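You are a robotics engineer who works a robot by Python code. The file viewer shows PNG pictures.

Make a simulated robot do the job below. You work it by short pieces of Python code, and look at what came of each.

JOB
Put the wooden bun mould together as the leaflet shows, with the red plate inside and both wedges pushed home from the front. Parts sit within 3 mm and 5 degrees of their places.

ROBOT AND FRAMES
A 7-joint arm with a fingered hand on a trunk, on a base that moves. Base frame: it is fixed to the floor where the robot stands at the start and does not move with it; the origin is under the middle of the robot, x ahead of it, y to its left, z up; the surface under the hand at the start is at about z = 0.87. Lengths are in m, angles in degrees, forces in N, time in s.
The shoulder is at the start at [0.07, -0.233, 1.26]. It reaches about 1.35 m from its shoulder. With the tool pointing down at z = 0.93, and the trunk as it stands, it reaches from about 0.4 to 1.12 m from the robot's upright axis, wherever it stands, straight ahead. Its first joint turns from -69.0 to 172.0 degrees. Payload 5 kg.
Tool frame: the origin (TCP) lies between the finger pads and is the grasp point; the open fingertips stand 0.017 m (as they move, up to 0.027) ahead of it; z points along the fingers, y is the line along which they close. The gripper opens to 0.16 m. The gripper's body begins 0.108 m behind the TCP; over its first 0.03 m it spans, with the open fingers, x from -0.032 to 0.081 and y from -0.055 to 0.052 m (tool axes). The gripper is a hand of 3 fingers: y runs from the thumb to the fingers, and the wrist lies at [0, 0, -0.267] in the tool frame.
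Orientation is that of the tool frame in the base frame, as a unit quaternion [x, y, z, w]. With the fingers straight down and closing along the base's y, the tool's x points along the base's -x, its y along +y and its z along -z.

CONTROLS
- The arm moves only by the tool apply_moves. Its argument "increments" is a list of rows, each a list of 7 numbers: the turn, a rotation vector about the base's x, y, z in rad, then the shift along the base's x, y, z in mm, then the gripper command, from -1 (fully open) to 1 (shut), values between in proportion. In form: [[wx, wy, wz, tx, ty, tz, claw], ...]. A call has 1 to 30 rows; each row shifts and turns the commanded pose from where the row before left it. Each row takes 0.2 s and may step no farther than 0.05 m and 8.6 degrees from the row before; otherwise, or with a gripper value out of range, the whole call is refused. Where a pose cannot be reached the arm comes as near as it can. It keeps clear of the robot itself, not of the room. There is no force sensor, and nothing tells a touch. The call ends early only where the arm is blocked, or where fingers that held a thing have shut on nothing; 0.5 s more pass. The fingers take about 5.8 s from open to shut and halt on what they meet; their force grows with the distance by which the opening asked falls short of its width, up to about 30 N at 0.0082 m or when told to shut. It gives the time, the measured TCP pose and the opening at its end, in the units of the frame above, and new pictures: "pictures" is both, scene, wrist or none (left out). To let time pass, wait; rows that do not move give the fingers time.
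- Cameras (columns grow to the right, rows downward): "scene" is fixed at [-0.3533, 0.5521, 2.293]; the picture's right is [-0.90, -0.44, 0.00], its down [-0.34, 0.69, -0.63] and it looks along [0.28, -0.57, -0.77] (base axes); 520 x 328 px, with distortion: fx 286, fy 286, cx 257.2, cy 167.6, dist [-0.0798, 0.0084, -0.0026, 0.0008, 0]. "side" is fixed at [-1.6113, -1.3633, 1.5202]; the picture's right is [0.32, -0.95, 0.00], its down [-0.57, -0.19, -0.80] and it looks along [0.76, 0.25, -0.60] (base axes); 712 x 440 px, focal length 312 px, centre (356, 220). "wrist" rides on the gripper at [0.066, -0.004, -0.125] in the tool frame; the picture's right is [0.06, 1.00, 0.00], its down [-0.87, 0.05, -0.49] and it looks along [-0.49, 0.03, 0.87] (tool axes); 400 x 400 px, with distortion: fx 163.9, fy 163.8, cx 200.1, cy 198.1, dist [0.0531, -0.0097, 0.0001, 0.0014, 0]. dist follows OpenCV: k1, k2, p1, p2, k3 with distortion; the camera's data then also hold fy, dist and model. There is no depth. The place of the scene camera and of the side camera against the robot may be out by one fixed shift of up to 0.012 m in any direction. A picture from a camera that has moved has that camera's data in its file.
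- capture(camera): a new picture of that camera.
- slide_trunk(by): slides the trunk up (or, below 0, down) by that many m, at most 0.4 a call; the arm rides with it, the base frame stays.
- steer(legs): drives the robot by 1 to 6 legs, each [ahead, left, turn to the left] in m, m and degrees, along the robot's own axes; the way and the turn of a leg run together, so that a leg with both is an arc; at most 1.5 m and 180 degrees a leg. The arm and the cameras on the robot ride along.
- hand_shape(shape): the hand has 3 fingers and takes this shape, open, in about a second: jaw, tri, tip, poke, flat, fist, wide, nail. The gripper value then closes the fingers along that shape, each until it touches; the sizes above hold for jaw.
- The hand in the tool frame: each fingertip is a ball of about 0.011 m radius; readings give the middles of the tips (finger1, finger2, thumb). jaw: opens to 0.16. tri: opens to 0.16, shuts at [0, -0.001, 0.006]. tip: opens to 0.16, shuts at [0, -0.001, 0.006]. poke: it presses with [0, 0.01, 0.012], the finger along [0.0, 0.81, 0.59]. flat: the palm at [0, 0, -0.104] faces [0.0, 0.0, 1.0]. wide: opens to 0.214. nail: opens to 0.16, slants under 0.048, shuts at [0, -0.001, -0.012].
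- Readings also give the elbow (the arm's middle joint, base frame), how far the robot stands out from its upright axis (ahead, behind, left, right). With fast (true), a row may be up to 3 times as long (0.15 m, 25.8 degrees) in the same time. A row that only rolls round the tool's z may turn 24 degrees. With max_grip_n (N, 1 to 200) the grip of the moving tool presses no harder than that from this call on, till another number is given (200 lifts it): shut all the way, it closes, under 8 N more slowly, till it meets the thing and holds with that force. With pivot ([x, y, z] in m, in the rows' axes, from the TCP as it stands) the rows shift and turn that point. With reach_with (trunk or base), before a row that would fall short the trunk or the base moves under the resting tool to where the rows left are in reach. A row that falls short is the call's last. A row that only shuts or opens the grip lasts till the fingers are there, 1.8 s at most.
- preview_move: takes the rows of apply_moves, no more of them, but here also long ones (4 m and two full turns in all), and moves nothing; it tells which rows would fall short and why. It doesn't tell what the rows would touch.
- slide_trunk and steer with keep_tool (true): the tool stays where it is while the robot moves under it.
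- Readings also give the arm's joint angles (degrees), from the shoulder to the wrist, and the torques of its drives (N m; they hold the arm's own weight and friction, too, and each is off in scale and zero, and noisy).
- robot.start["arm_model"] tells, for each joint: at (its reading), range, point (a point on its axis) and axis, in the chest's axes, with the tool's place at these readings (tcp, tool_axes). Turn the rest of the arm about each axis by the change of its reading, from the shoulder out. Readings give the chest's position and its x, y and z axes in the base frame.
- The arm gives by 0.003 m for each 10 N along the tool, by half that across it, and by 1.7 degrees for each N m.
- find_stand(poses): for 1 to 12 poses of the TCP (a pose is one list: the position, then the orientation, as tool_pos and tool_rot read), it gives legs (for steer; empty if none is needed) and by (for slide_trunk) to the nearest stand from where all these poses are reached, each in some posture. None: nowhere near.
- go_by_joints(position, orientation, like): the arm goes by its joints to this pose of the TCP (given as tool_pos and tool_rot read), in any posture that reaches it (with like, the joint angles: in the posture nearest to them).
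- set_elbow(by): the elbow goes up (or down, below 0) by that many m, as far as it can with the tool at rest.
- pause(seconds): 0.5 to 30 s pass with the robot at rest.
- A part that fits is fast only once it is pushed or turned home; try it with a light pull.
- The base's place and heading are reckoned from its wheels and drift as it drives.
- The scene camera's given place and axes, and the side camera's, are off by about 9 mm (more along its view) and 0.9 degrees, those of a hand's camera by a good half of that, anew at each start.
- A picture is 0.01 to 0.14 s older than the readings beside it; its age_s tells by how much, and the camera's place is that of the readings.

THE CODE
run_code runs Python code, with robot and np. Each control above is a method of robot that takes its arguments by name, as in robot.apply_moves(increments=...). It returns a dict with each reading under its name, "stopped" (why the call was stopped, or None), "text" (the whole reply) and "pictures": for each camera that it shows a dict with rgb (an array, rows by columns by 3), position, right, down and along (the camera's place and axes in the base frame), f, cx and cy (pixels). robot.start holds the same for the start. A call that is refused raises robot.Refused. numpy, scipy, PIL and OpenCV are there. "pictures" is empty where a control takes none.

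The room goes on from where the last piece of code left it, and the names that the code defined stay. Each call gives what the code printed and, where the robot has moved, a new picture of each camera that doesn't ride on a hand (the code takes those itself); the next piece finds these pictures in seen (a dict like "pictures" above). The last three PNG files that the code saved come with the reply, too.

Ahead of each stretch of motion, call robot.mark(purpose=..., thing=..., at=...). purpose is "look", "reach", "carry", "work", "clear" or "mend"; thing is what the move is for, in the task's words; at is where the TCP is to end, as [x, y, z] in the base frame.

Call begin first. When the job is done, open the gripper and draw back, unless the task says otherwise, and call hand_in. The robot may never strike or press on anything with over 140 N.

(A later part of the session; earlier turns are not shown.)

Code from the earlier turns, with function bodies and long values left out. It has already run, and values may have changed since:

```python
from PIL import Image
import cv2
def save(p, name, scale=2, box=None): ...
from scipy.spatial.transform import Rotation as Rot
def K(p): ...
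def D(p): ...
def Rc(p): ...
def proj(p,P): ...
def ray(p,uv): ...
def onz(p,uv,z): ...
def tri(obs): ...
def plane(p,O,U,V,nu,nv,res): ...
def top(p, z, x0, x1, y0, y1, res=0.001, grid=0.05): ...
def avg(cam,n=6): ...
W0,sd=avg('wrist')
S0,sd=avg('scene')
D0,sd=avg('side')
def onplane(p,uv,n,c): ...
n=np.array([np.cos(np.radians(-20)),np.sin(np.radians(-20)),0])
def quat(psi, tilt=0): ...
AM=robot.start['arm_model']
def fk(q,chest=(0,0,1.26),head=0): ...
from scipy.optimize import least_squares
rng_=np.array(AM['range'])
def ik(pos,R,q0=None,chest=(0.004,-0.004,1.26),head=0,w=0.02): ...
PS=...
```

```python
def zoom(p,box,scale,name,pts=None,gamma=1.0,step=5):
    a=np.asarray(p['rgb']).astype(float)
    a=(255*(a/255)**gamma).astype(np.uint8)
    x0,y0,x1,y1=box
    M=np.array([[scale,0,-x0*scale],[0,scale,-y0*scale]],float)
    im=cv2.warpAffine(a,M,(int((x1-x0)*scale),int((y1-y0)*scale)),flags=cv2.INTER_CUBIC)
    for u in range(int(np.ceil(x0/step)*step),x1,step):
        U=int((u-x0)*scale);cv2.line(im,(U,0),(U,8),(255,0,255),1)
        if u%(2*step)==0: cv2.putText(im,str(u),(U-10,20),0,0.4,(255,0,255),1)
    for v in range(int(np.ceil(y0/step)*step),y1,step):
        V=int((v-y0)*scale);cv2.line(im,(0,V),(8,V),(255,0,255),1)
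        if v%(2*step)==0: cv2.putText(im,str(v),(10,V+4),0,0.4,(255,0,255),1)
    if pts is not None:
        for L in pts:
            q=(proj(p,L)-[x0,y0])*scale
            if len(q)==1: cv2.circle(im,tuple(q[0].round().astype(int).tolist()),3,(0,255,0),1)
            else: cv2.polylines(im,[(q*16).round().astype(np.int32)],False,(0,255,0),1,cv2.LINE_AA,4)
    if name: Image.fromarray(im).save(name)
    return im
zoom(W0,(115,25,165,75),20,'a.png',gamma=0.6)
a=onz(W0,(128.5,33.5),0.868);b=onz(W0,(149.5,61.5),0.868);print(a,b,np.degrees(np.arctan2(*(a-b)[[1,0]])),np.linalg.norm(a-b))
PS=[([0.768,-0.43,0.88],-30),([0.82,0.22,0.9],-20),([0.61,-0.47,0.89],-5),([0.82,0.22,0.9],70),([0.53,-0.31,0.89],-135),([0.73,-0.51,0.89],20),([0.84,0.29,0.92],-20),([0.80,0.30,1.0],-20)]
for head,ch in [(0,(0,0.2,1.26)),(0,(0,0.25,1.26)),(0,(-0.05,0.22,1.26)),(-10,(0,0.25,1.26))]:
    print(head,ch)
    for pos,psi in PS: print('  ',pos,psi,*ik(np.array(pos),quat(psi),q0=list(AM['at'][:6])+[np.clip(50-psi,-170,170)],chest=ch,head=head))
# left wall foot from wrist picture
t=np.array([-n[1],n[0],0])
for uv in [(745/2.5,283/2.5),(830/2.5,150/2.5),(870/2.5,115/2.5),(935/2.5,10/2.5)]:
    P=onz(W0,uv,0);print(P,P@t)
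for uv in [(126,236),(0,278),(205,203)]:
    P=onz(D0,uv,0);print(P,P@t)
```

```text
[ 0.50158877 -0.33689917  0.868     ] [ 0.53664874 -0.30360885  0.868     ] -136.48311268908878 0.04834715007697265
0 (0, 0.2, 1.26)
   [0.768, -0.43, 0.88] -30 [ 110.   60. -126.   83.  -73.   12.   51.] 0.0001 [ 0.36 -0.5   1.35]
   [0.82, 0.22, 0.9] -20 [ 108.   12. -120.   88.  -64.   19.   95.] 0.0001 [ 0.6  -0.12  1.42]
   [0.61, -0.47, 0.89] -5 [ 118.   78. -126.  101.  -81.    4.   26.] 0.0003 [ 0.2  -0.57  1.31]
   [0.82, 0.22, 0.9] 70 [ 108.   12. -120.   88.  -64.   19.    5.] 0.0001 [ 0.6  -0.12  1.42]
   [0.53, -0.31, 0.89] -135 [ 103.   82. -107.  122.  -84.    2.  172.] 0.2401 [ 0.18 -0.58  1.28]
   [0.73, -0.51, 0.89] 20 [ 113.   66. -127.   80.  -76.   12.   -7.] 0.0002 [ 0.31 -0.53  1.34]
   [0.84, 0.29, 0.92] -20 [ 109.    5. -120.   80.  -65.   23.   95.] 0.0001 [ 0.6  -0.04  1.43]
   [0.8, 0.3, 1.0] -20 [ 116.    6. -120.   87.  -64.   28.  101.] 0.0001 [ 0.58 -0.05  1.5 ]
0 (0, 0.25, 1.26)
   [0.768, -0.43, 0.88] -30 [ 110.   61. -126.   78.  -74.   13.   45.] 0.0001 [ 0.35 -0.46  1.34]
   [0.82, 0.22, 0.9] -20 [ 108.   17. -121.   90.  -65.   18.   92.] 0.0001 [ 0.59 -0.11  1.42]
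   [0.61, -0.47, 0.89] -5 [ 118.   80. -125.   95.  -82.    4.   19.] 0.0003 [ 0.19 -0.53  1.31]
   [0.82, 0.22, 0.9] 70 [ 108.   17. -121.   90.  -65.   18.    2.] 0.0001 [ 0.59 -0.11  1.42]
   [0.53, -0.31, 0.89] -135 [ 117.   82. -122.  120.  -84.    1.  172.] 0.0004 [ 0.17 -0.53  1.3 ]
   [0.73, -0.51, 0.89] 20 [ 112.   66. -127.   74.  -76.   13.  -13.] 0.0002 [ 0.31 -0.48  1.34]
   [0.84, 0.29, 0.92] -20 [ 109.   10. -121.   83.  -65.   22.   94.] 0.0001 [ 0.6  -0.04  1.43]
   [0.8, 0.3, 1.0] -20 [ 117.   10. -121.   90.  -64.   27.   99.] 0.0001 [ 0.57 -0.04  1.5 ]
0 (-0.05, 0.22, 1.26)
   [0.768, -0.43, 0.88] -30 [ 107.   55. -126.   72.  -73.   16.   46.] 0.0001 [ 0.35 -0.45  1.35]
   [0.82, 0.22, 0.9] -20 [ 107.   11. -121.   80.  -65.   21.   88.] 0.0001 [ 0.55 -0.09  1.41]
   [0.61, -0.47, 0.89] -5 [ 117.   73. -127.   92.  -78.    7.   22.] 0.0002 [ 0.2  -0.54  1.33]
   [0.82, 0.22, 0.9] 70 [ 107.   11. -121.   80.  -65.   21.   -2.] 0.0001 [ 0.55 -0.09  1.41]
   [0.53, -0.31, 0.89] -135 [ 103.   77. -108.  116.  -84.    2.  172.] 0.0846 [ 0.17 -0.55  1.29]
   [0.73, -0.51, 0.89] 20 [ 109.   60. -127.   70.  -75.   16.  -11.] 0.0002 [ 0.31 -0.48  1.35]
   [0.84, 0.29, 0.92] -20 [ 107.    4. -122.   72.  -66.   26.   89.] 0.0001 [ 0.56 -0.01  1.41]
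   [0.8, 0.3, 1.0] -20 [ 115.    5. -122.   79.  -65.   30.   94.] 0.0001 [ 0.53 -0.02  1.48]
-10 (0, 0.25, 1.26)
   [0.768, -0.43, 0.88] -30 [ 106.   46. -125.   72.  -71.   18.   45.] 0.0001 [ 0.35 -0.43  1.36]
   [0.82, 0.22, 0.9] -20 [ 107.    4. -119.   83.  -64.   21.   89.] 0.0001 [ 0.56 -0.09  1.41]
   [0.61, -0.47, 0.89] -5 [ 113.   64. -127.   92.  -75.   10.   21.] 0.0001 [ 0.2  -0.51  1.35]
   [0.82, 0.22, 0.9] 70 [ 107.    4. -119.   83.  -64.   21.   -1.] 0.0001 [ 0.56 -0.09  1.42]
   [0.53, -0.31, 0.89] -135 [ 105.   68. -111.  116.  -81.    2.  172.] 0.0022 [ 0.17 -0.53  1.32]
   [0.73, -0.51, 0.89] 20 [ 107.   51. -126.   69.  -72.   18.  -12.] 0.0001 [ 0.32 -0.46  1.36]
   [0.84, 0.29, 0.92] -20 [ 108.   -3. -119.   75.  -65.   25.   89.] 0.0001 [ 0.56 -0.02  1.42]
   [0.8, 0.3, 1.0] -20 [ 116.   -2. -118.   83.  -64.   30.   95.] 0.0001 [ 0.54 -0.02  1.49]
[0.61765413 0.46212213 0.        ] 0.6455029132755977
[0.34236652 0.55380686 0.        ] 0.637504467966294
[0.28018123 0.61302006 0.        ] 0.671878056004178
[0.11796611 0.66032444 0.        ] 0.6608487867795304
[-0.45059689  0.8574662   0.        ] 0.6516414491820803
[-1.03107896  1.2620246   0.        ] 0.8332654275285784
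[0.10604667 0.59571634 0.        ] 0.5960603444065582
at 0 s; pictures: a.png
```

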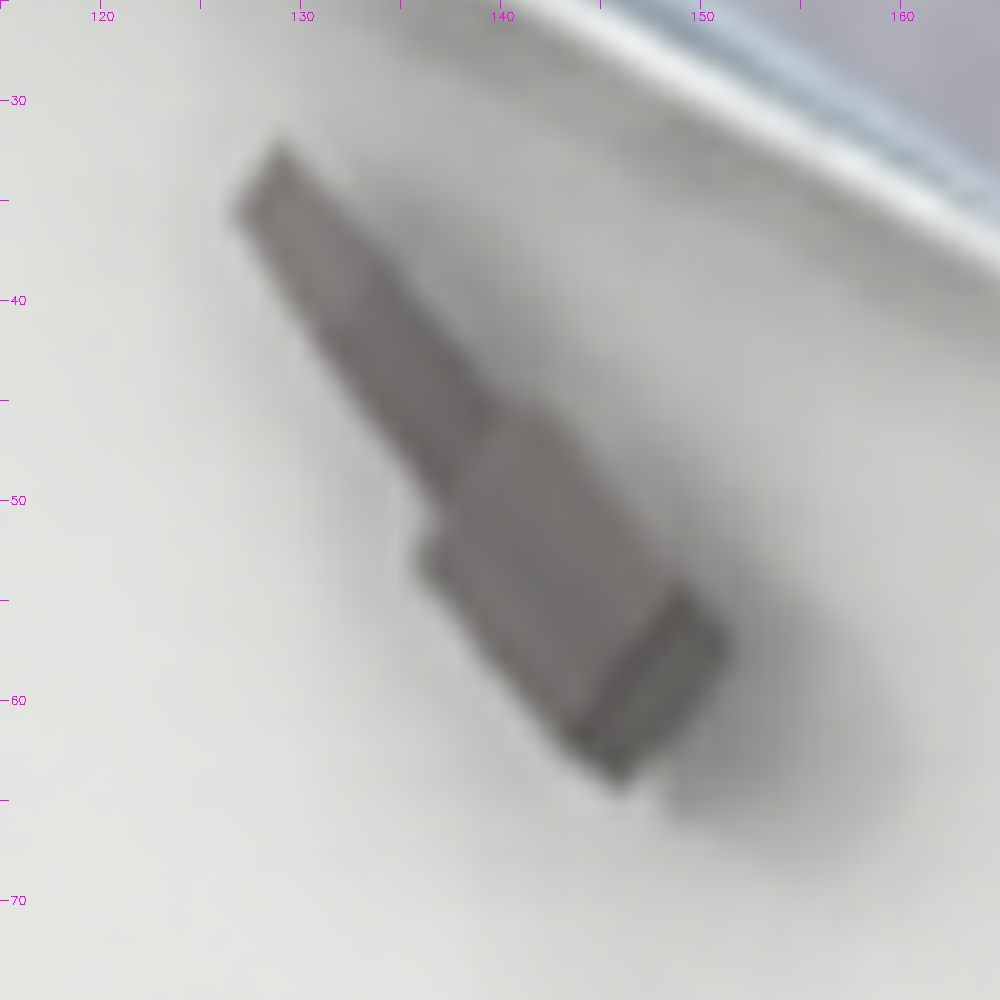

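```python
rng_[6]=[-300,300]
for head,ch in [(0,(0,0.0,1.26)),(0,(0,0.08,1.26)),(0,(0,0.25,1.26)),(0,(-0.05,0.28,1.26)),(0,(-0.08,0.28,1.26)),(0,(-0.1,0.3,1.26)),(10,(-0.08,0.28,1.26)),(-10,(-0.05,0.28,1.26)),(0,(-0.05,0.28,1.36)),(0,(-0.05,0.28,1.16))]:
    print(head,ch,round(np.array(ch)@t,3))
    for pos,psi in [([0.53,-0.31,0.88],-137),([0.53,-0.31,0.98],-137),([0.74,-0.52,0.88],20),([0.84,0.29,0.92],-20)]: print('  ',pos,psi,*ik(np.array(pos),quat(psi),q0=list(AM['at'][:6])+[np.clip(50-psi,-170,170)],chest=ch,head=head))
rng_[6]=[-172,172]
```

```text
0 (0, 0.0, 1.26) 0.0
   [0.53, -0.31, 0.88] -137 [ 114.   57. -124.  134.  -71.   -0.  210.] 0.0002 [ 0.38 -0.68  1.38]
   [0.53, -0.31, 0.98] -137 [ 128.   56. -127.  136.  -73.   12.  211.] 0.0002 [ 0.34 -0.68  1.45]
   [0.74, -0.52, 0.88] 20 [ 111.   59. -125.   96.  -72.    9.   15.] 0.0001 [ 0.37 -0.69  1.36]
   [0.84, 0.29, 0.92] -20 [ 106.  -15. -120.   58.  -67.   31.   96.] 0.0003 [ 0.58 -0.05  1.39]
0 (0, 0.08, 1.26) 0.075
   [0.53, -0.31, 0.88] -137 [ 116.   66. -126.  131.  -74.    0.  198.] 0.0002 [ 0.3  -0.65  1.35]
   [0.53, -0.31, 0.98] -137 [ 132.   65. -131.  133.  -77.   11.  200.] 0.0002 [ 0.28 -0.64  1.42]
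   [0.74, -0.52, 0.88] 20 [ 111.   62. -126.   90.  -74.   10.    6.] 0.0001 [ 0.34 -0.63  1.35]
   [0.84, 0.29, 0.92] -20 [ 107.   -7. -120.   69.  -66.   27.   97.] 0.0002 [ 0.6  -0.05  1.41]
0 (0, 0.25, 1.26) 0.235
   [0.53, -0.31, 0.88] -137 [ 116.   82. -122.  120.  -83.    0.  174.] 0.0003 [ 0.17 -0.53  1.29]
   [0.53, -0.31, 0.98] -137 [ 147.   77. -147.  121.  -84.   10.  175.] 0.1154 [ 0.17 -0.52  1.37]
   [0.74, -0.52, 0.88] 20 [ 110.   65. -126.   71.  -75.   14.  -15.] 0.0002 [ 0.32 -0.47  1.33]
   [0.84, 0.29, 0.92] -20 [ 109.    9. -121.   83.  -64.   22.   94.] 0.0001 [ 0.6  -0.04  1.43]
0 (-0.05, 0.28, 1.26) 0.246
   [0.53, -0.31, 0.88] -137 [ 117.   79. -125.  112.  -81.    2.  169.] 0.0002 [ 0.15 -0.49  1.31]
   [0.53, -0.31, 0.98] -137 [ 142.   75. -142.  113.  -84.   10.  170.] 0.0004 [ 0.14 -0.48  1.38]
   [0.74, -0.52, 0.88] 20 [ 105.   58. -127.   57.  -75.   20.  -21.] 0.0002 [ 0.33 -0.41  1.33]
   [0.84, 0.29, 0.92] -20 [ 108.    9. -122.   76.  -65.   24.   87.] 0.0001 [ 0.55 -0.01  1.42]
0 (-0.08, 0.28, 1.26) 0.236
   [0.53, -0.31, 0.88] -137 [ 116.   75. -126.  108.  -79.    3.  168.] 0.0002 [ 0.15 -0.48  1.32]
   [0.53, -0.31, 0.98] -137 [ 135.   73. -137.  109.  -83.   11.  169.] 0.0003 [ 0.14 -0.48  1.38]
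   [0.74, -0.52, 0.88] 20 [ 103.   54. -127.   50.  -74.   23.  -23.] 0.0002 [ 0.34 -0.38  1.32]
   [0.84, 0.29, 0.92] -20 [ 107.    7. -123.   69.  -66.   27.   83.] 0.0001 [0.53 0.01 1.41]
0 (-0.1, 0.3, 1.26) 0.248
   [0.53, -0.31, 0.88] -137 [ 116.   74. -126.  104.  -78.    4.  165.] 0.0002 [ 0.14 -0.46  1.33]
   [0.53, -0.31, 0.98] -137 [ 134.   72. -137.  105.  -83.   11.  166.] 0.0003 [ 0.13 -0.45  1.38]
   [0.74, -0.52, 0.88] 20 [ 100.   49. -129.   39.  -75.   28.  -28.] 0.0003 [ 0.35 -0.33  1.31]
   [0.84, 0.29, 0.92] -20 [ 106.    7. -124.   66.  -67.   28.   80.] 0.0001 [0.51 0.03 1.4 ]
10 (-0.08, 0.28, 1.26) 0.236
   [0.53, -0.31, 0.88] -137 [-12. 116. -18. 114. -52.  12. 173.] 0.0 [ 0.19 -0.42  1.49]
   [0.53, -0.31, 0.98] -137 [ 144.   82. -147.  106.  -84.    7.  169.] 0.845 [ 0.2  -0.46  1.33]
   [0.74, -0.52, 0.88] 20 [ 108.   69. -127.   55.  -78.   17.  -24.] 0.0002 [ 0.33 -0.4   1.31]
   [0.84, 0.29, 0.92] -20 [ 108.   21. -124.   78.  -67.   23.   86.] 0.0001 [ 0.56 -0.01  1.41]
-10 (-0.05, 0.28, 1.26) 0.246
   [0.53, -0.31, 0.88] -137 [ 113.   63. -125.  108.  -73.    6.  170.] 0.0001 [ 0.16 -0.48  1.36]
   [0.53, -0.31, 0.98] -137 [ 127.   61. -132.  109.  -76.   14.  171.] 0.0001 [ 0.14 -0.47  1.43]
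   [0.74, -0.52, 0.88] 20 [ 102.   42. -127.   49.  -73.   26.  -22.] 0.0002 [ 0.34 -0.38  1.33]
   [0.84, 0.29, 0.92] -20 [ 107.   -4. -121.   67.  -66.   28.   82.] 0.0002 [0.52 0.02 1.4 ]
0 (-0.05, 0.28, 1.36) 0.246
   [0.53, -0.31, 0.88] -137 [  96.   78. -113.  109.  -73.   -4.  167.] 0.0001 [ 0.17 -0.49  1.36]
   [0.53, -0.31, 0.98] -137 [ 117.   79. -125.  112.  -81.    2.  169.] 0.0002 [ 0.15 -0.49  1.41]
   [0.74, -0.52, 0.88] 20 [  93.   58. -118.   53.  -70.   16.  -22.] 0.0001 [ 0.34 -0.4   1.36]
   [0.84, 0.29, 0.92] -20 [  99.    9. -120.   73.  -65.   17.   85.] 0.0001 [ 0.57 -0.01  1.44]
0 (-0.05, 0.28, 1.16) 0.246
   [0.53, -0.31, 0.88] -137 [ 142.   75. -142.  113.  -84.   10.  170.] 0.0004 [ 0.14 -0.48  1.28]
   [0.53, -0.31, 0.98] -137 [ 151.   69. -147.  111.  -84.   18.  170.] 0.3166 [ 0.15 -0.47  1.34]
   [0.74, -0.52, 0.88] 20 [ 117.   56. -135.   57.  -79.   25.  -22.] 0.0003 [ 0.33 -0.4   1.29]
   [0.84, 0.29, 0.92] -20 [ 116.    8. -125.   76.  -66.   33.   87.] 0.0001 [0.53 0.   1.39]
at 0 s; pictures: none, as the robot has not moved
```

```python
for uv in [(7,139),(190,51),(120,85)]:
    P=onz(S0,uv,1.51);print(P,P@n)
PS=[([0.768,-0.43,0.88],-30),([0.835,0.23,0.9],-20),([0.61,-0.47,0.89],-5),([0.835,0.23,0.9],70),([0.835,0.23,1.0],70),([0.53,-0.31,0.89],-137),([0.53,-0.31,0.98],-137),([0.73,-0.51,0.89],20),([0.86,0.30,0.92],-20),([0.78,0.32,1.0],-20),([0.78,0.32,0.92],-20)]
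print(robot.find_stand(poses=[list(pos)+list(quat(psi).as_quat()) for pos,psi in PS])['text'])
rng_[6]=[-300,300]
for ch in [(0.075,0.075,1.26),(0.075,0.11,1.26),(0.05,0.12,1.26),(0.1,0.12,1.26)]:
    print(ch)
    for pos,psi in [([0.53,-0.31,0.88],-137),([0.53,-0.31,0.98],-137),([0.61,-0.47,0.98],-5),([0.74,-0.52,0.98],20),([0.78,0.32,0.92],-20)]: print('  ',pos,psi,*ik(np.array(pos),quat(psi),q0=list(AM['at'][:6])+[np.clip(50-psi,-170,170)],chest=ch,head=0))
rng_[6]=[-172,172]
```

```text
[0.92488215 0.30114943 1.51      ] 0.7661057550276802
[ 0.6181956  -0.59414179  1.51      ] 0.7841223034485213
[ 0.74287835 -0.18887206  1.51      ] 0.7626753507585573
legs: [[0.0, 0.15, 0.0]]
by: 0.0
(0.075, 0.075, 1.26)
   [0.53, -0.31, 0.88] -137 [ 117.   71. -127.  140.  -77.   -2.  203.] 0.0003 [ 0.34 -0.68  1.34]
   [0.53, -0.31, 0.98] -137 [ 136.   70. -132.  142.  -80.   11.  205.] 0.0004 [ 0.31 -0.67  1.4 ]
   [0.61, -0.47, 0.98] -5 [ 148.   76. -147.  122.  -84.   10.   45.] 0.0006 [ 0.25 -0.69  1.38]
   [0.74, -0.52, 0.98] 20 [ 130.   67. -135.  102.  -80.   13.    9.] 0.0002 [ 0.34 -0.66  1.4 ]
   [0.78, 0.32, 0.92] -20 [ 110.   -5. -115.   88.  -63.   21.  114.] 0.0001 [ 0.67 -0.07  1.44]
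(0.075, 0.11, 1.26)
   [0.53, -0.31, 0.88] -137 [ 118.   76. -126.  139.  -79.   -2.  197.] 0.0003 [ 0.3  -0.66  1.32]
   [0.53, -0.31, 0.98] -137 [ 139.   75. -133.  141.  -84.   11.  199.] 0.0004 [ 0.28 -0.65  1.38]
   [0.61, -0.47, 0.98] -5 [ 147.   77. -147.  118.  -84.   10.   41.] 0.1751 [ 0.25 -0.66  1.37]
   [0.74, -0.52, 0.98] 20 [ 131.   69. -136.   98.  -81.   13.    5.] 0.0002 [ 0.33 -0.63  1.39]
   [0.78, 0.32, 0.92] -20 [ 111.   -2. -116.   92.  -63.   20.  114.] 0.0001 [ 0.67 -0.06  1.45]
(0.05, 0.12, 1.26)
   [0.53, -0.31, 0.88] -137 [ 118.   75. -126.  135.  -79.   -1.  195.] 0.0003 [ 0.28 -0.64  1.33]
   [0.53, -0.31, 0.98] -137 [ 138.   73. -134.  137.  -83.   11.  196.] 0.0003 [ 0.26 -0.64  1.38]
   [0.61, -0.47, 0.98] -5 [ 147.   76. -147.  115.  -84.   10.   38.] 0.0302 [ 0.23 -0.65  1.37]
   [0.74, -0.52, 0.98] 20 [ 129.   66. -135.   94.  -80.   14.    3.] 0.0002 [ 0.33 -0.61  1.4 ]
   [0.78, 0.32, 0.92] -20 [ 110.   -2. -117.   89.  -63.   21.  111.] 0.0001 [ 0.65 -0.06  1.44]
(0.1, 0.12, 1.26)
   [0.53, -0.31, 0.88] -137 [ 117.   80. -125.  141.  -82.   -3.  196.] 0.0004 [ 0.29 -0.66  1.31]
   [0.53, -0.31, 0.98] -137 [ 147.   77. -141.  143.  -84.   11.  198.] 0.0008 [ 0.27 -0.65  1.38]
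   [0.61, -0.47, 0.98] -5 [ 146.   78. -147.  119.  -84.    9.   41.] 0.4097 [ 0.27 -0.65  1.36]
   [0.74, -0.52, 0.98] 20 [ 133.   72. -137.  101.  -83.   12.    4.] 0.0003 [ 0.33 -0.63  1.38]
   [0.78, 0.32, 0.92] -20 [ 111.   -1. -116.   96.  -62.   19.  116.] 0.0001 [ 0.69 -0.07  1.45]
at 0 s; pictures: scene, side
```

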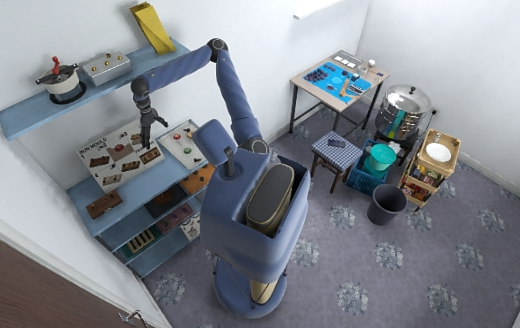

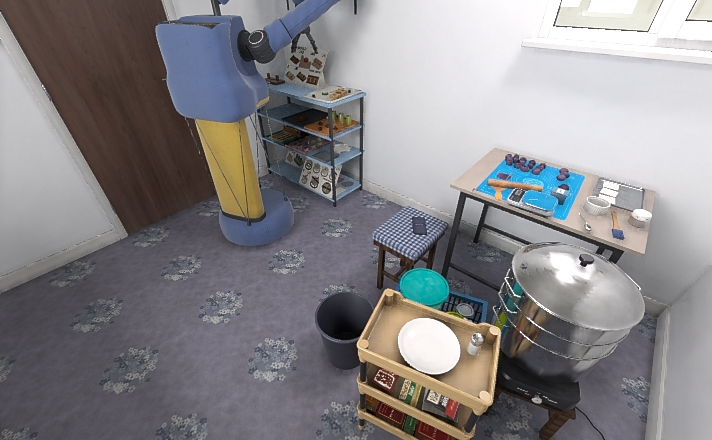

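```python
robot.mark(purpose='reach',thing='stand for the bun mould and its parts',at=[0.665,-0.08,1.155])
r=robot.steer(legs=[[0,0.12,0]]);print(r['text']);last=r
W1,_=avg('wrist',8)
save(np.rot90(W1['rgb'],2),'a.png',2.5)
save(np.rot90(W1['rgb'],2),'c.png',6,(90,40,310,245))
```

```text
clock: 1.6
tool_pos: [0.6648, -0.0768, 1.1536]
tool_rot: [0.0, 1.0, -0.001, -0.002]
width: 0.1601
shape: jaw
fingertips: [[0.0155, 0.0896, 0.0055], [-0.015, 0.0903, 0.0058], [0.0002, -0.0914, 0.005]]
joint angles: [128.0, 39.7, -109.0, 115.4, -83.7, 28.4, 72.3]
joint torques: [42.07, -6.06, 17.5, -4.45, -0.25, 0.12, -0.48]
elbow: [0.4371, -0.4424, 1.5305]
trunk travel left (down, up): [-0.65, 0.29]
robot x, y, heading: [-0.0024, 0.1241, 0.0]
stands out: [0.725, 0.28, 0.28, 0.659]
chest position: [0.0047, 0.118, 1.2593]
chest axes: [[1.0, 0.0003, -0.0041], [-0.0002, 1.0, 0.0028], [0.0041, -0.0028, 1.0]]
at 2 s; pictures: scene, side, a.png, c.png
```

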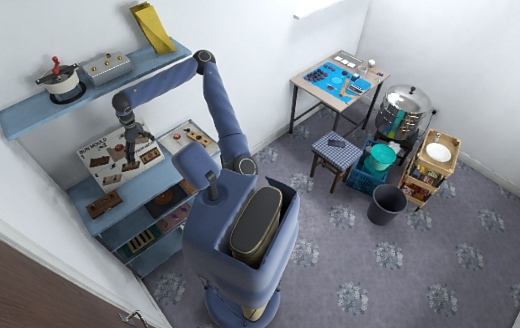

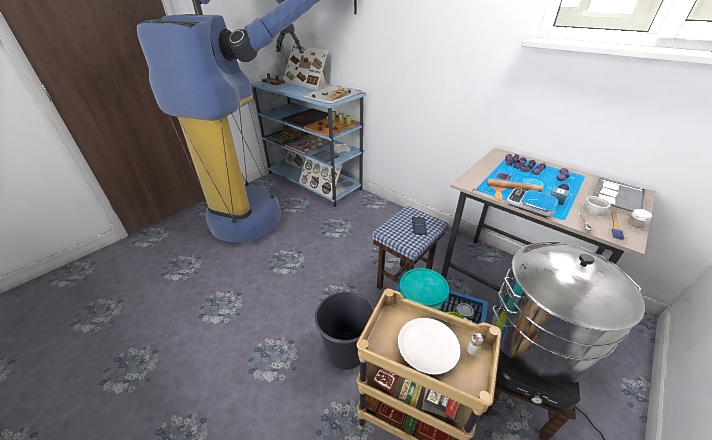

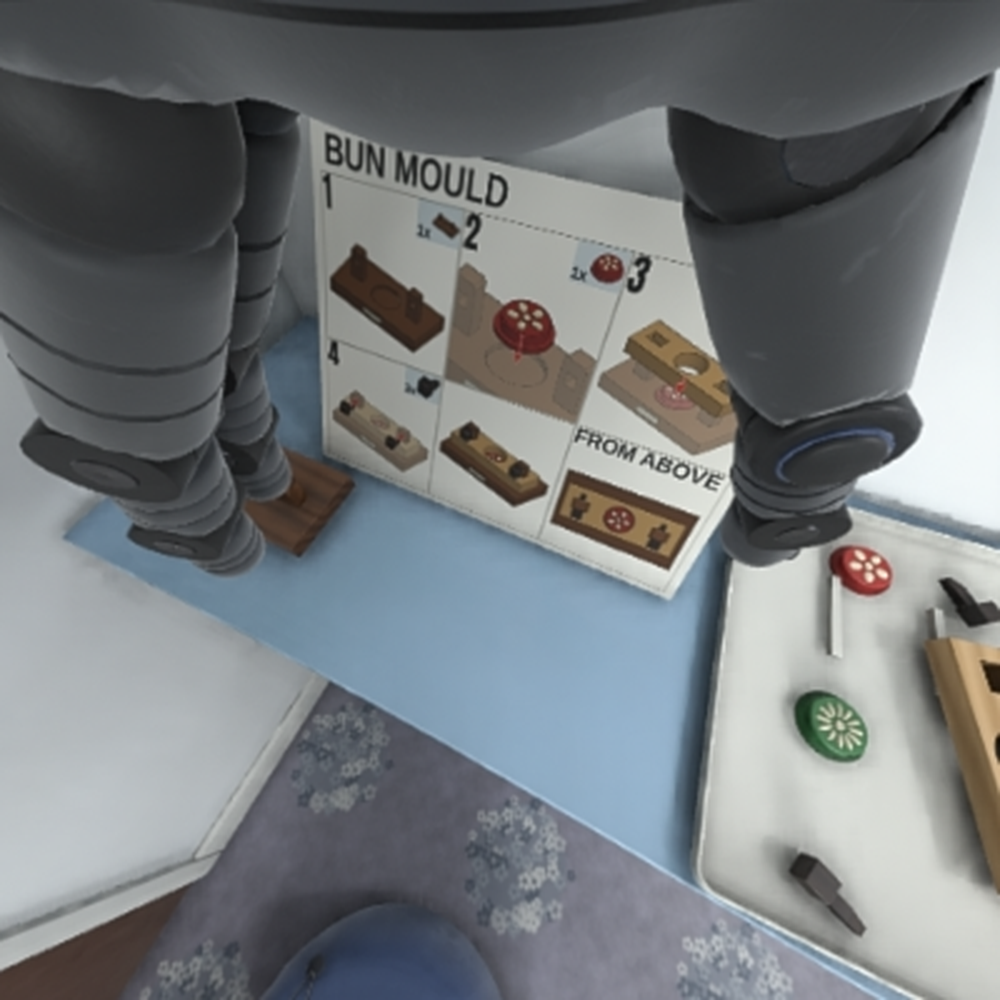

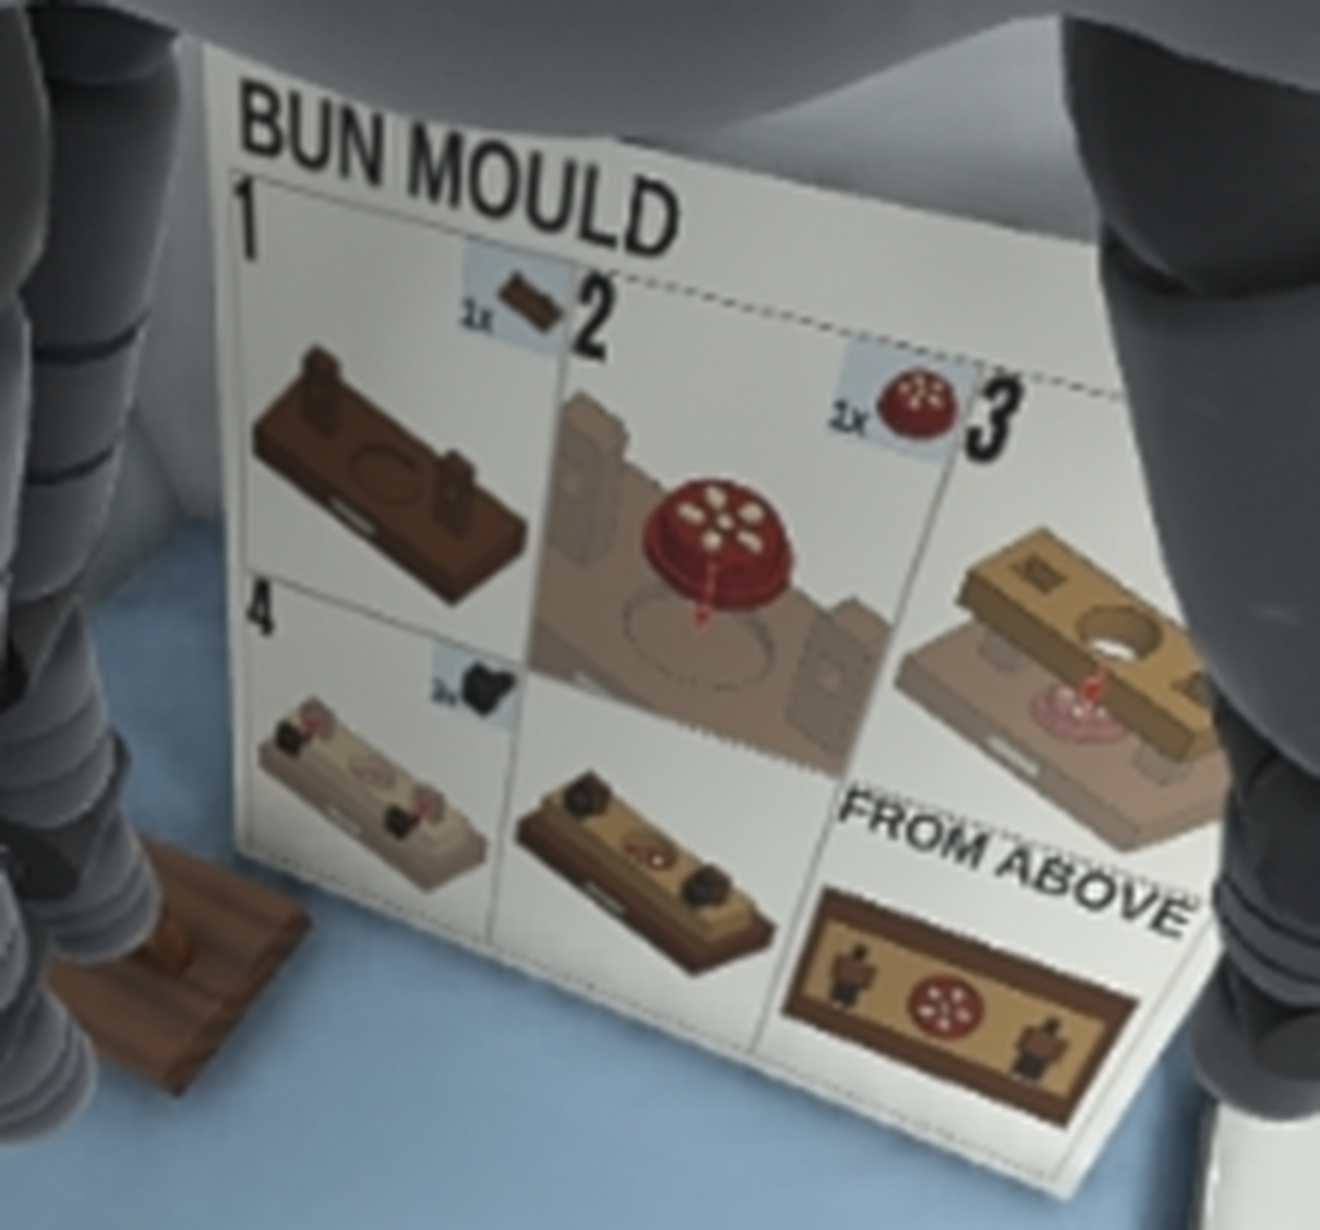

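```python
def un(u,v,s=2.5): return (399-((u+.5)/s-.5),399-((v+.5)/s-.5))
def sc(u,v,s=2.5,o=(0,0)): return ((u+.5)/s-.5+o[0],(v+.5)/s-.5+o[1])
print('green',tri([(W0,sc(693,568,6,(10,20))),(W1,un(838,727))]))
print('leaf corner',tri([(W0,sc(455,406)),(W1,un(668,598))]))
print('leaf plate',tri([(W0,sc(621,688)),(W1,un(527,317))]))
print('leaf D',tri([(W0,sc(658,815)),(W1,un(507,192))]))
print('leaf top plate',tri([(W0,sc(508,485)),(W1,un(619,519))]))
print('wedge tip',tri([(W0,(127.8,34)),(W1,un(862,932))]))
A=tri([(W0,sc(455,406)),(W1,un(668,598))])[0]
B=onz(W1,un(323,458),A[2]);print(B,np.degrees(np.arctan2(*(B-A)[[1,0]]))-90)
C=tri([(W0,sc(658,815)),(W1,un(507,192))])[0]
U=(A-B)/np.linalg.norm(A-B);V=(C-B)-U*((C-B)@U);V/=np.linalg.norm(V);print(V)
im=plane(W1,B+V*0.32-U*0.01,U,-V,1300,1000,1/3000);save(im,'a.png',1)
im=plane(W0,B+V*0.32-U*0.01,U,-V,1300,1000,1/3000);save(im,'b.png',1)
zoom(W1,(0,110,90,200),12,'c.png',gamma=0.8)
```

```text
green (array([ 0.62792727, -0.35970892,  0.8829593 ]), [array([-0. , -0.1]), array([0. , 0.1])])
leaf corner (array([ 0.72725051, -0.24077767,  0.87473094]), [array([-0. ,  0.7]), array([-0. , -0.7])])
leaf plate (array([ 0.89926835, -0.08452221,  1.05804352]), [array([0.1, 0.7]), array([ 0. , -0.7])])
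leaf D (array([ 0.95035635, -0.06429561,  1.12206768]), [array([0.1, 0.5]), array([ 0. , -0.5])])
leaf top plate (array([ 0.78488052, -0.18401133,  0.92827425]), [array([-0. ,  0.6]), array([ 0. , -0.6])])
wedge tip (array([ 0.50497514, -0.33453773,  0.87919524]), [array([0., 0.]), array([-0., -0.])])
[0.87554463 0.1477796  0.87473094] -20.889514673819164
[ 0.47374472 -0.18080619  0.861902  ]
at 2 s; pictures: a.png, b.png, c.png
```

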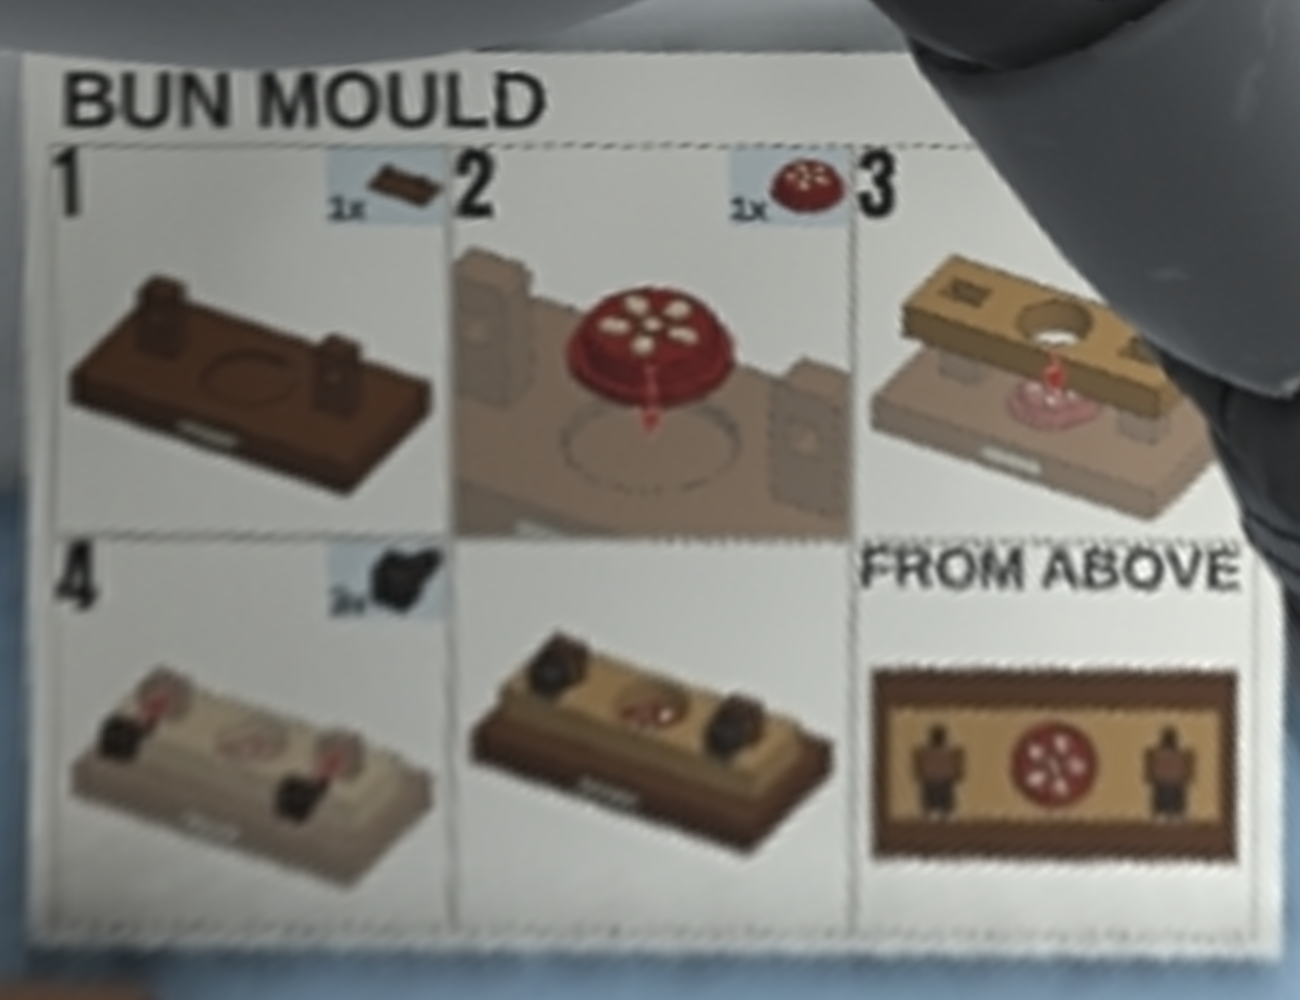

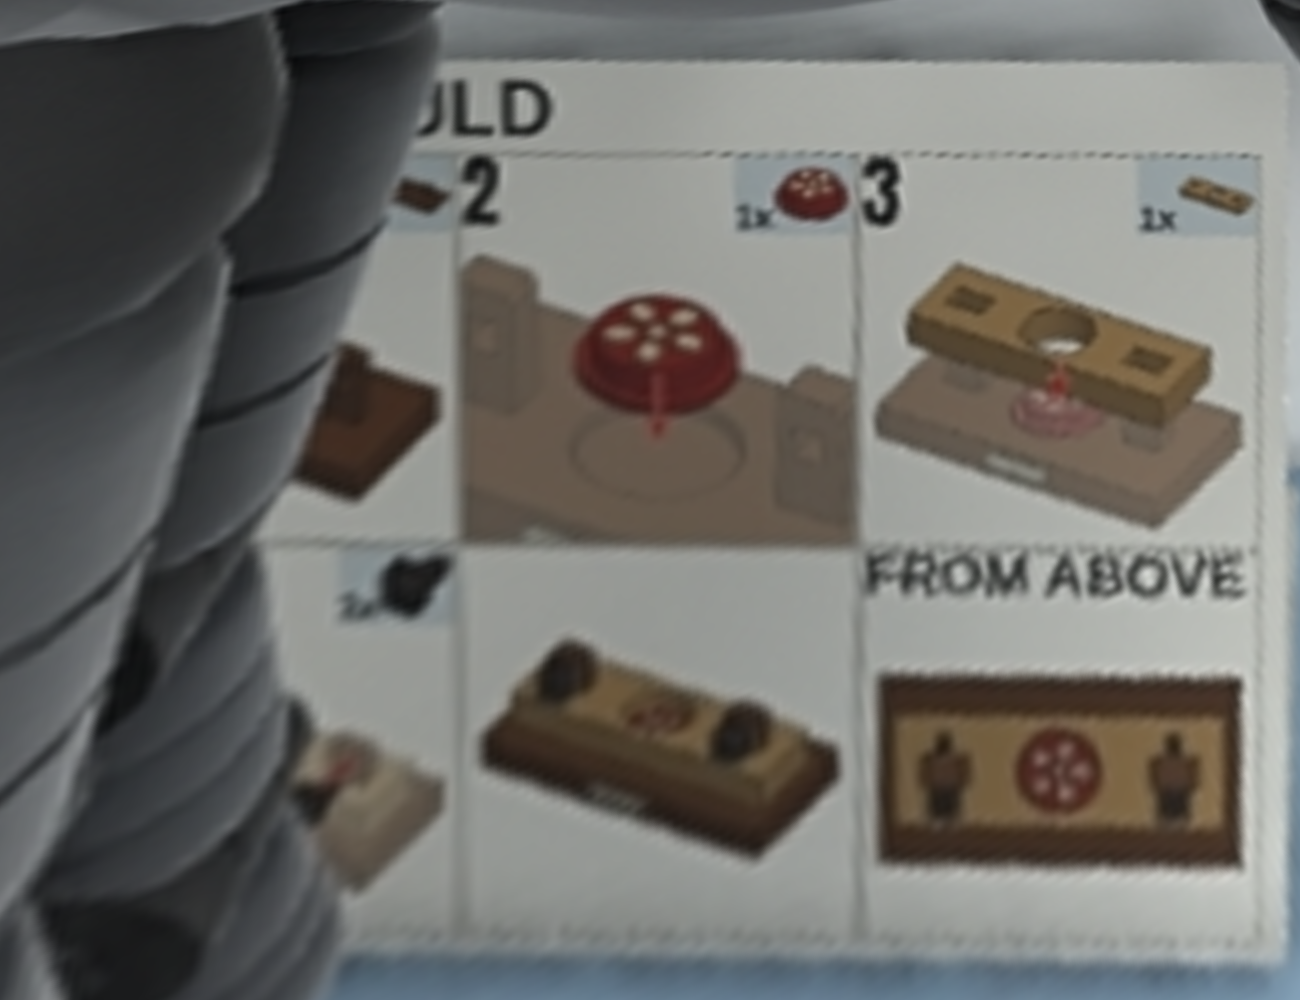

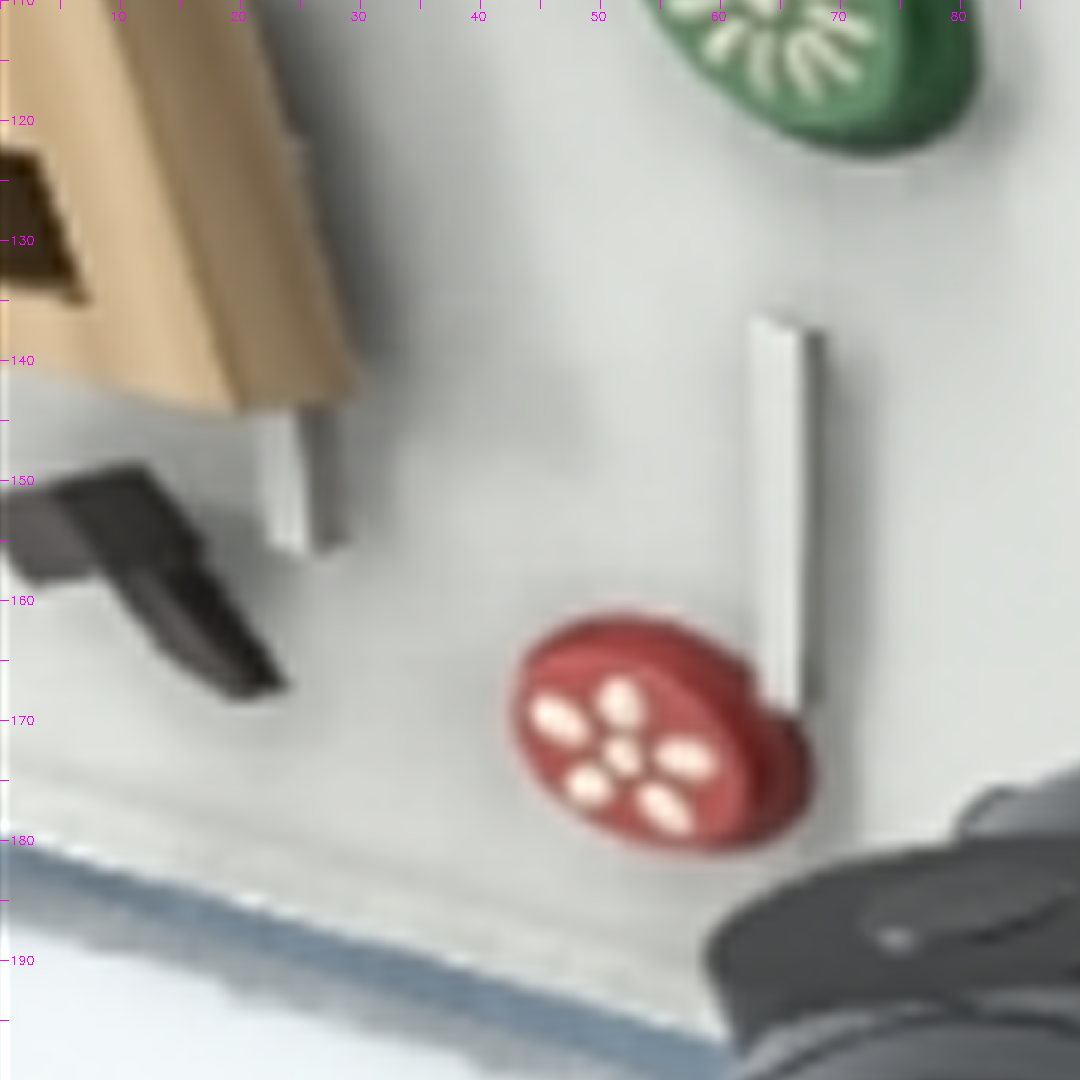

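```python
from scipy.spatial.transform import Slerp
from scipy.interpolate import PchipInterpolator
def g_of(w): return float(np.clip(1-2*w/0.16,-1,1))
def pose(r=None):
    r=r or last; return np.array(r['tool_pos'],float),Rot.from_quat(r['tool_rot'])
def psi_of(R):
    v=-R.as_matrix()[:,0];return np.degrees(np.arctan2(v[1],v[0]))
G=-1.0
def rows_for(way,R1=None,g=None,step=0.04,rstep=7.5,nmin=1,ease=True,p0=None,R0=None):
    pm,Rm=pose()
    p0=pm if p0 is None else p0;R0=Rm if R0 is None else R0
    R1=R0 if R1 is None else R1
    g=G if g is None else g
    P=np.vstack([p0]+[np.array(w,float) for w in way])
    s=np.r_[0,np.cumsum(np.maximum(np.linalg.norm(np.diff(P,axis=0),axis=1),1e-6))]
    f=PchipInterpolator(s/s[-1],P)
    rv=(R1*R0.inv()).as_rotvec()
    N=max(nmin,int(np.ceil(s[-1]/step)),int(np.ceil(np.degrees(np.linalg.norm(rv))/rstep)))
    if ease and N>=3: wts=np.r_[0.5,np.ones(N-1),0.5]
    else: wts=np.ones(N)
    u=np.r_[0,np.cumsum(wts)/wts.sum()]
    Q=f(u)
    return [list(rv*(u[i+1]-u[i]))+list((Q[i+1]-Q[i])*1000)+[float(G+(g-G)*u[i+1])] for i in range(len(wts))]
def brief(r):
    p,R=pose(r);z=R.as_matrix()[:,2]
    print('stopped',r['stopped'],'t',r['clock'],'pos',p,'psi %.2f'%psi_of(R),'zaxis',z.round(4),'w',r['width'])
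    print('  q',r['joint angles'],'tq',r['joint torques'],'tips',r['fingertips'],'trunk',r['trunk travel left (down, up)'],'elbow',r['elbow'])
def run(rows,**kw):
    global last,G
    rows=[[float(x) for x in r_] for r_ in rows]
    for r_ in rows: r_[6]=float(np.clip(r_[6],-1,1))
    last=robot.apply_moves(increments=rows,**kw);G=rows[-1][6];brief(last)
    if last['stopped']: print(last['text'])
    return last
def go(way,R1=None,g=None,step=0.04,rstep=7.5,nmin=1,ease=True,**kw):
    return run(rows_for(way,R1,g,step,rstep,nmin,ease),**kw)
PICS={}
def snap(name,n=8):
    p,_=avg('wrist',n);p['r']={k:v for k,v in last.items() if k!='pictures'};PICS[name]=p;return p
W0['r']={k:v for k,v in robot.start.items() if k!='pictures'};W1['r']={k:v for k,v in last.items() if k!='pictures'}
PICS['0']=W0;PICS['1']=W1
print(onz(W1,(51.8,172.8),0.883))
rows=rows_for([[0.665,-0.2,1.06],[0.69,-0.33,1.01]],quat(-20),g_of(0.13))
print(robot.preview_move(increments=rows)['text'])
robot.mark(purpose='reach',thing='red plate',at=[0.765,-0.428,0.89])
run(rows)
p=snap('2');save(np.rot90(p['rgb'],2),'a.png',2.5)
save(top(p,0.883,0.5,0.9,-0.65,-0.2,0.0004),'b.png',1)
```

```text
[ 0.77331472 -0.43769731  0.883     ]
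every row is in reach
fingertips at the last pose, as now bent (base frame): [[0.705, -0.24, 1.006], [0.734, -0.25, 1.006], [0.657, -0.416, 1.006]]
stopped None t 4.6 pos [ 0.6878 -0.3302  1.0117] psi -20.04 zaxis [ 0.0043  0.0013 -1.    ] w 0.1267
  q [131.8, 56.4, -133.7, 110.8, -75.4, 17.3, 68.1] tq [37.11, -19.82, 21.15, -3.26, -0.02, 0.07, -0.23] tips [[0.0154, 0.0758, 0.0059], [-0.0145, 0.0765, 0.0061], [0.0001, -0.0769, 0.0044]] trunk [-0.65, 0.29] elbow [0.3386, -0.5664, 1.4638]
at 5 s; pictures: scene, side, a.png, b.png
```

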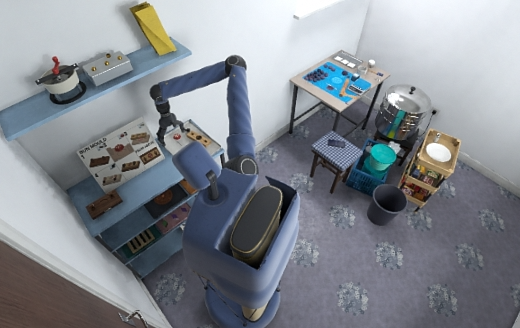

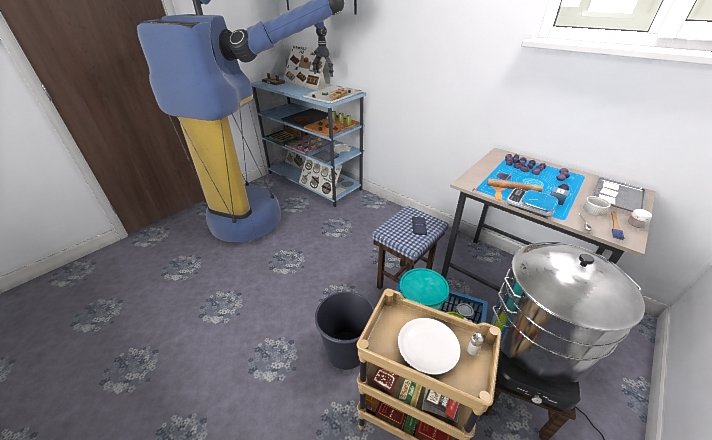

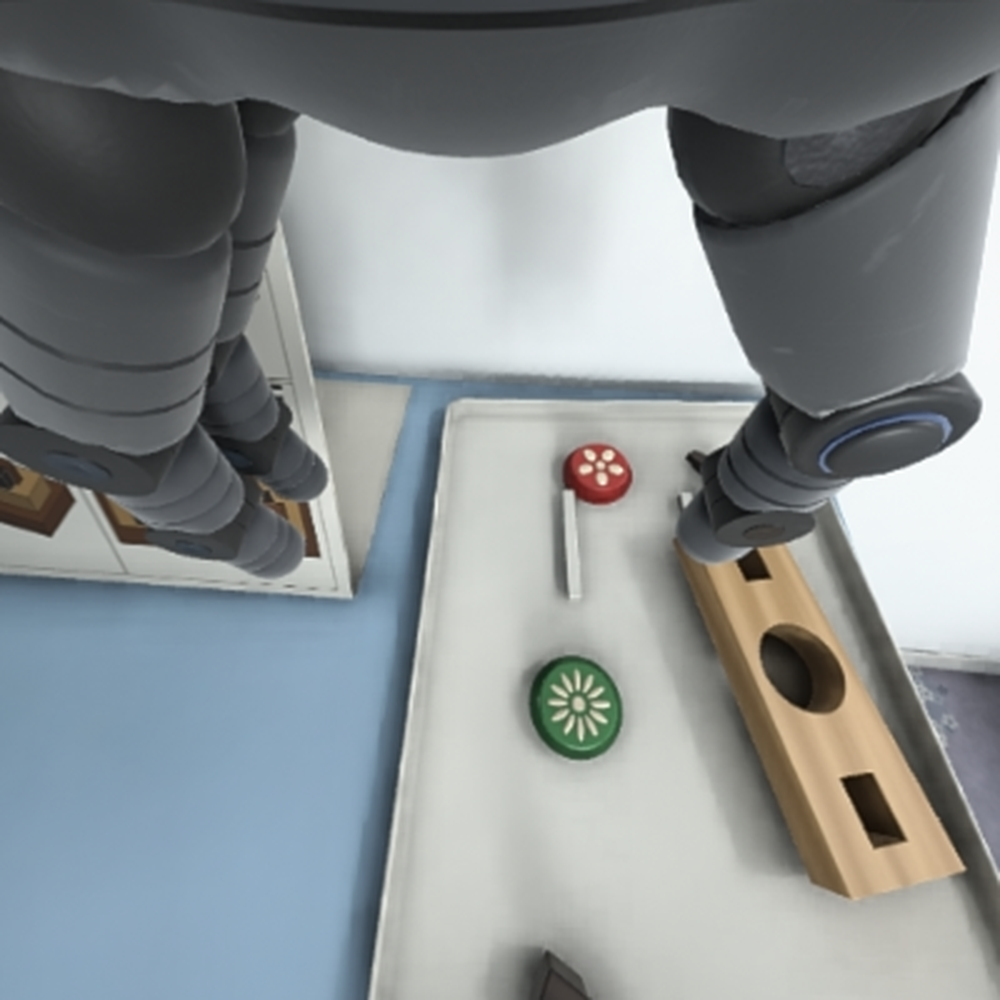

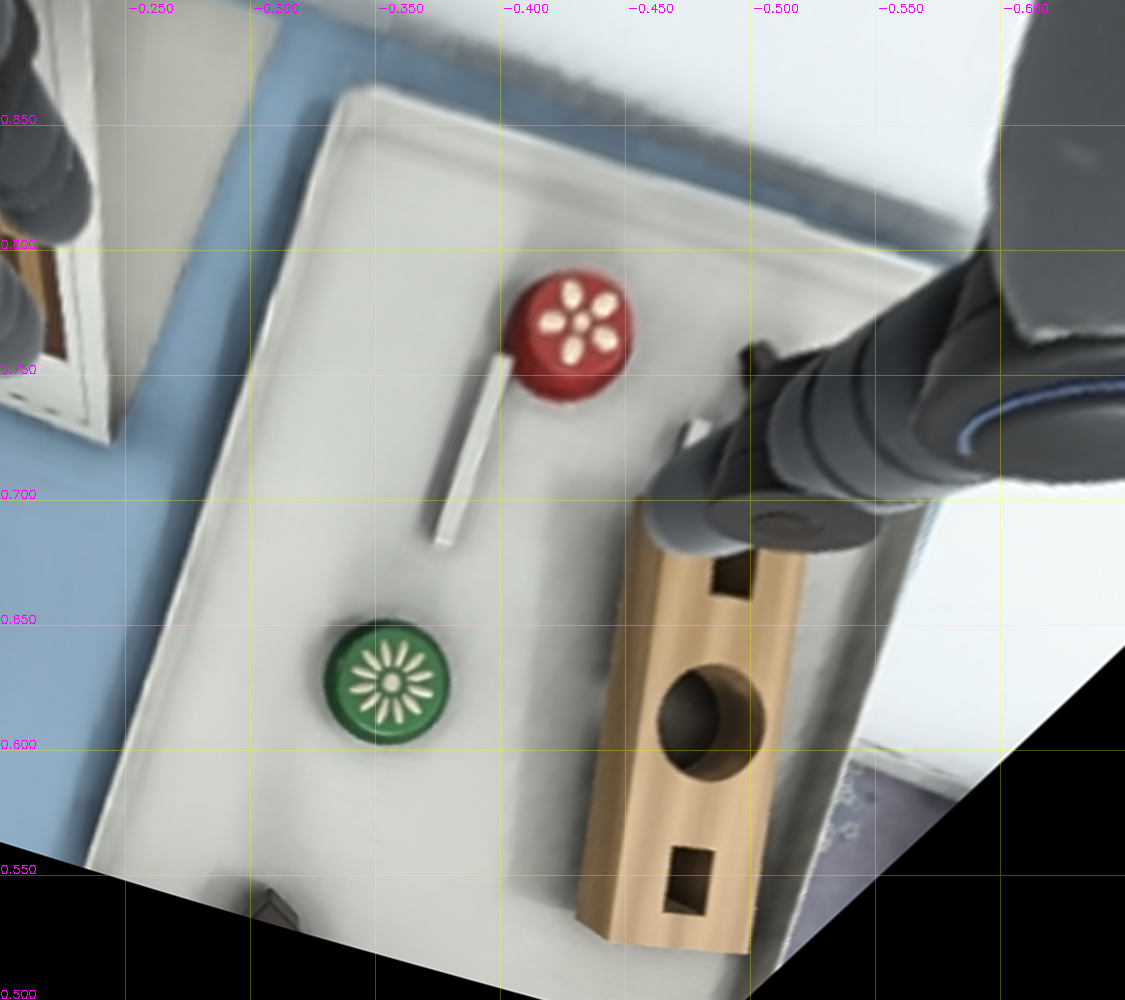

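```python
W2=PICS['2']
print(tri([(W1,(51.8,172.8)),(W2,un(600,466))]))
print(tri([(W0,sc(693,568,6,(10,20))),(W1,un(838,727)),(W2,un(578,704))]))
rows=rows_for([[0.74,-0.395,0.972],[0.764,-0.428,0.935]],quat(-45),g_of(0.06),step=0.025,rstep=4)
print(robot.preview_move(increments=rows)['text'])
run(rows)
p=snap('3');save(np.rot90(p['rgb'],2),'a.png',2.5)
save(top(p,0.885,0.58,0.88,-0.6,-0.28,0.0003,0.02),'b.png',1)
def ballring(p,c,r=0.011):
    o=np.array(p['position']);d=c-o;L=np.linalg.norm(d);d/=L
    a=np.cross(d,[0.3,0.5,0.1]);a/=np.linalg.norm(a);b=np.cross(d,a);th=np.linspace(0,2*np.pi,40)
    rr=r*np.sqrt(1-r*r/L/L)
    return c-d*r*r/L+rr*(np.outer(np.cos(th),a)+np.outer(np.sin(th),b))
def tips(p):
    P,R=pose(p['r']);return P+R.apply(np.array(p['r']['fingertips']))
zoom(p,(120,150,300,240),7,'c.png',pts=[ballring(p,c) for c in tips(p)])
for k,q in PICS.items():
    P,R=pose(q['r']);print(k,R.inv().apply(np.array(q['position'])-P).round(4),(R.inv()*Rot.from_matrix(Rc(q).T)).as_rotvec(degrees=True).round(2))
```

```text
(array([ 0.76803046, -0.42931702,  0.89066836]), [array([ 0.3, -0.7]), array([-0.1,  1. ])])
(array([ 0.62722828, -0.35565382,  0.889799  ]), [array([ 0.6, -0.2]), array([-0.4, -0. ]), array([-0.3,  0.5])])
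every row is in reach
fingertips at the last pose, as now bent (base frame): [[0.808, -0.363, 0.929], [0.829, -0.384, 0.929], [0.71, -0.482, 0.93]]
stopped None t 6.6 pos [ 0.7649 -0.4277  0.9339] psi -44.92 zaxis [-0.0026 -0.0011 -1.    ] w 0.0592
  q [121.3, 56.0, -133.8, 93.7, -72.0, 15.5, 78.7] tq [42.88, -16.19, 19.52, -2.01, 0.11, 0.01, -0.3] tips [[0.0155, 0.0401, 0.0057], [-0.0148, 0.0402, 0.0058], [-0.0001, -0.0423, 0.0049]] trunk [-0.65, 0.29] elbow [0.371, -0.5593, 1.4138]
0 [ 0.0667 -0.0032 -0.1225] [-23.69 -22.26  84.29]
1 [ 0.0658 -0.0031 -0.1267] [-23.78 -22.13  84.36]
2 [ 0.067  -0.0029 -0.125 ] [-23.59 -22.05  84.35]
3 [ 0.0669 -0.0033 -0.1236] [-23.51 -22.09  84.48]
at 7 s; pictures: scene, side, a.png, b.png, c.png
```

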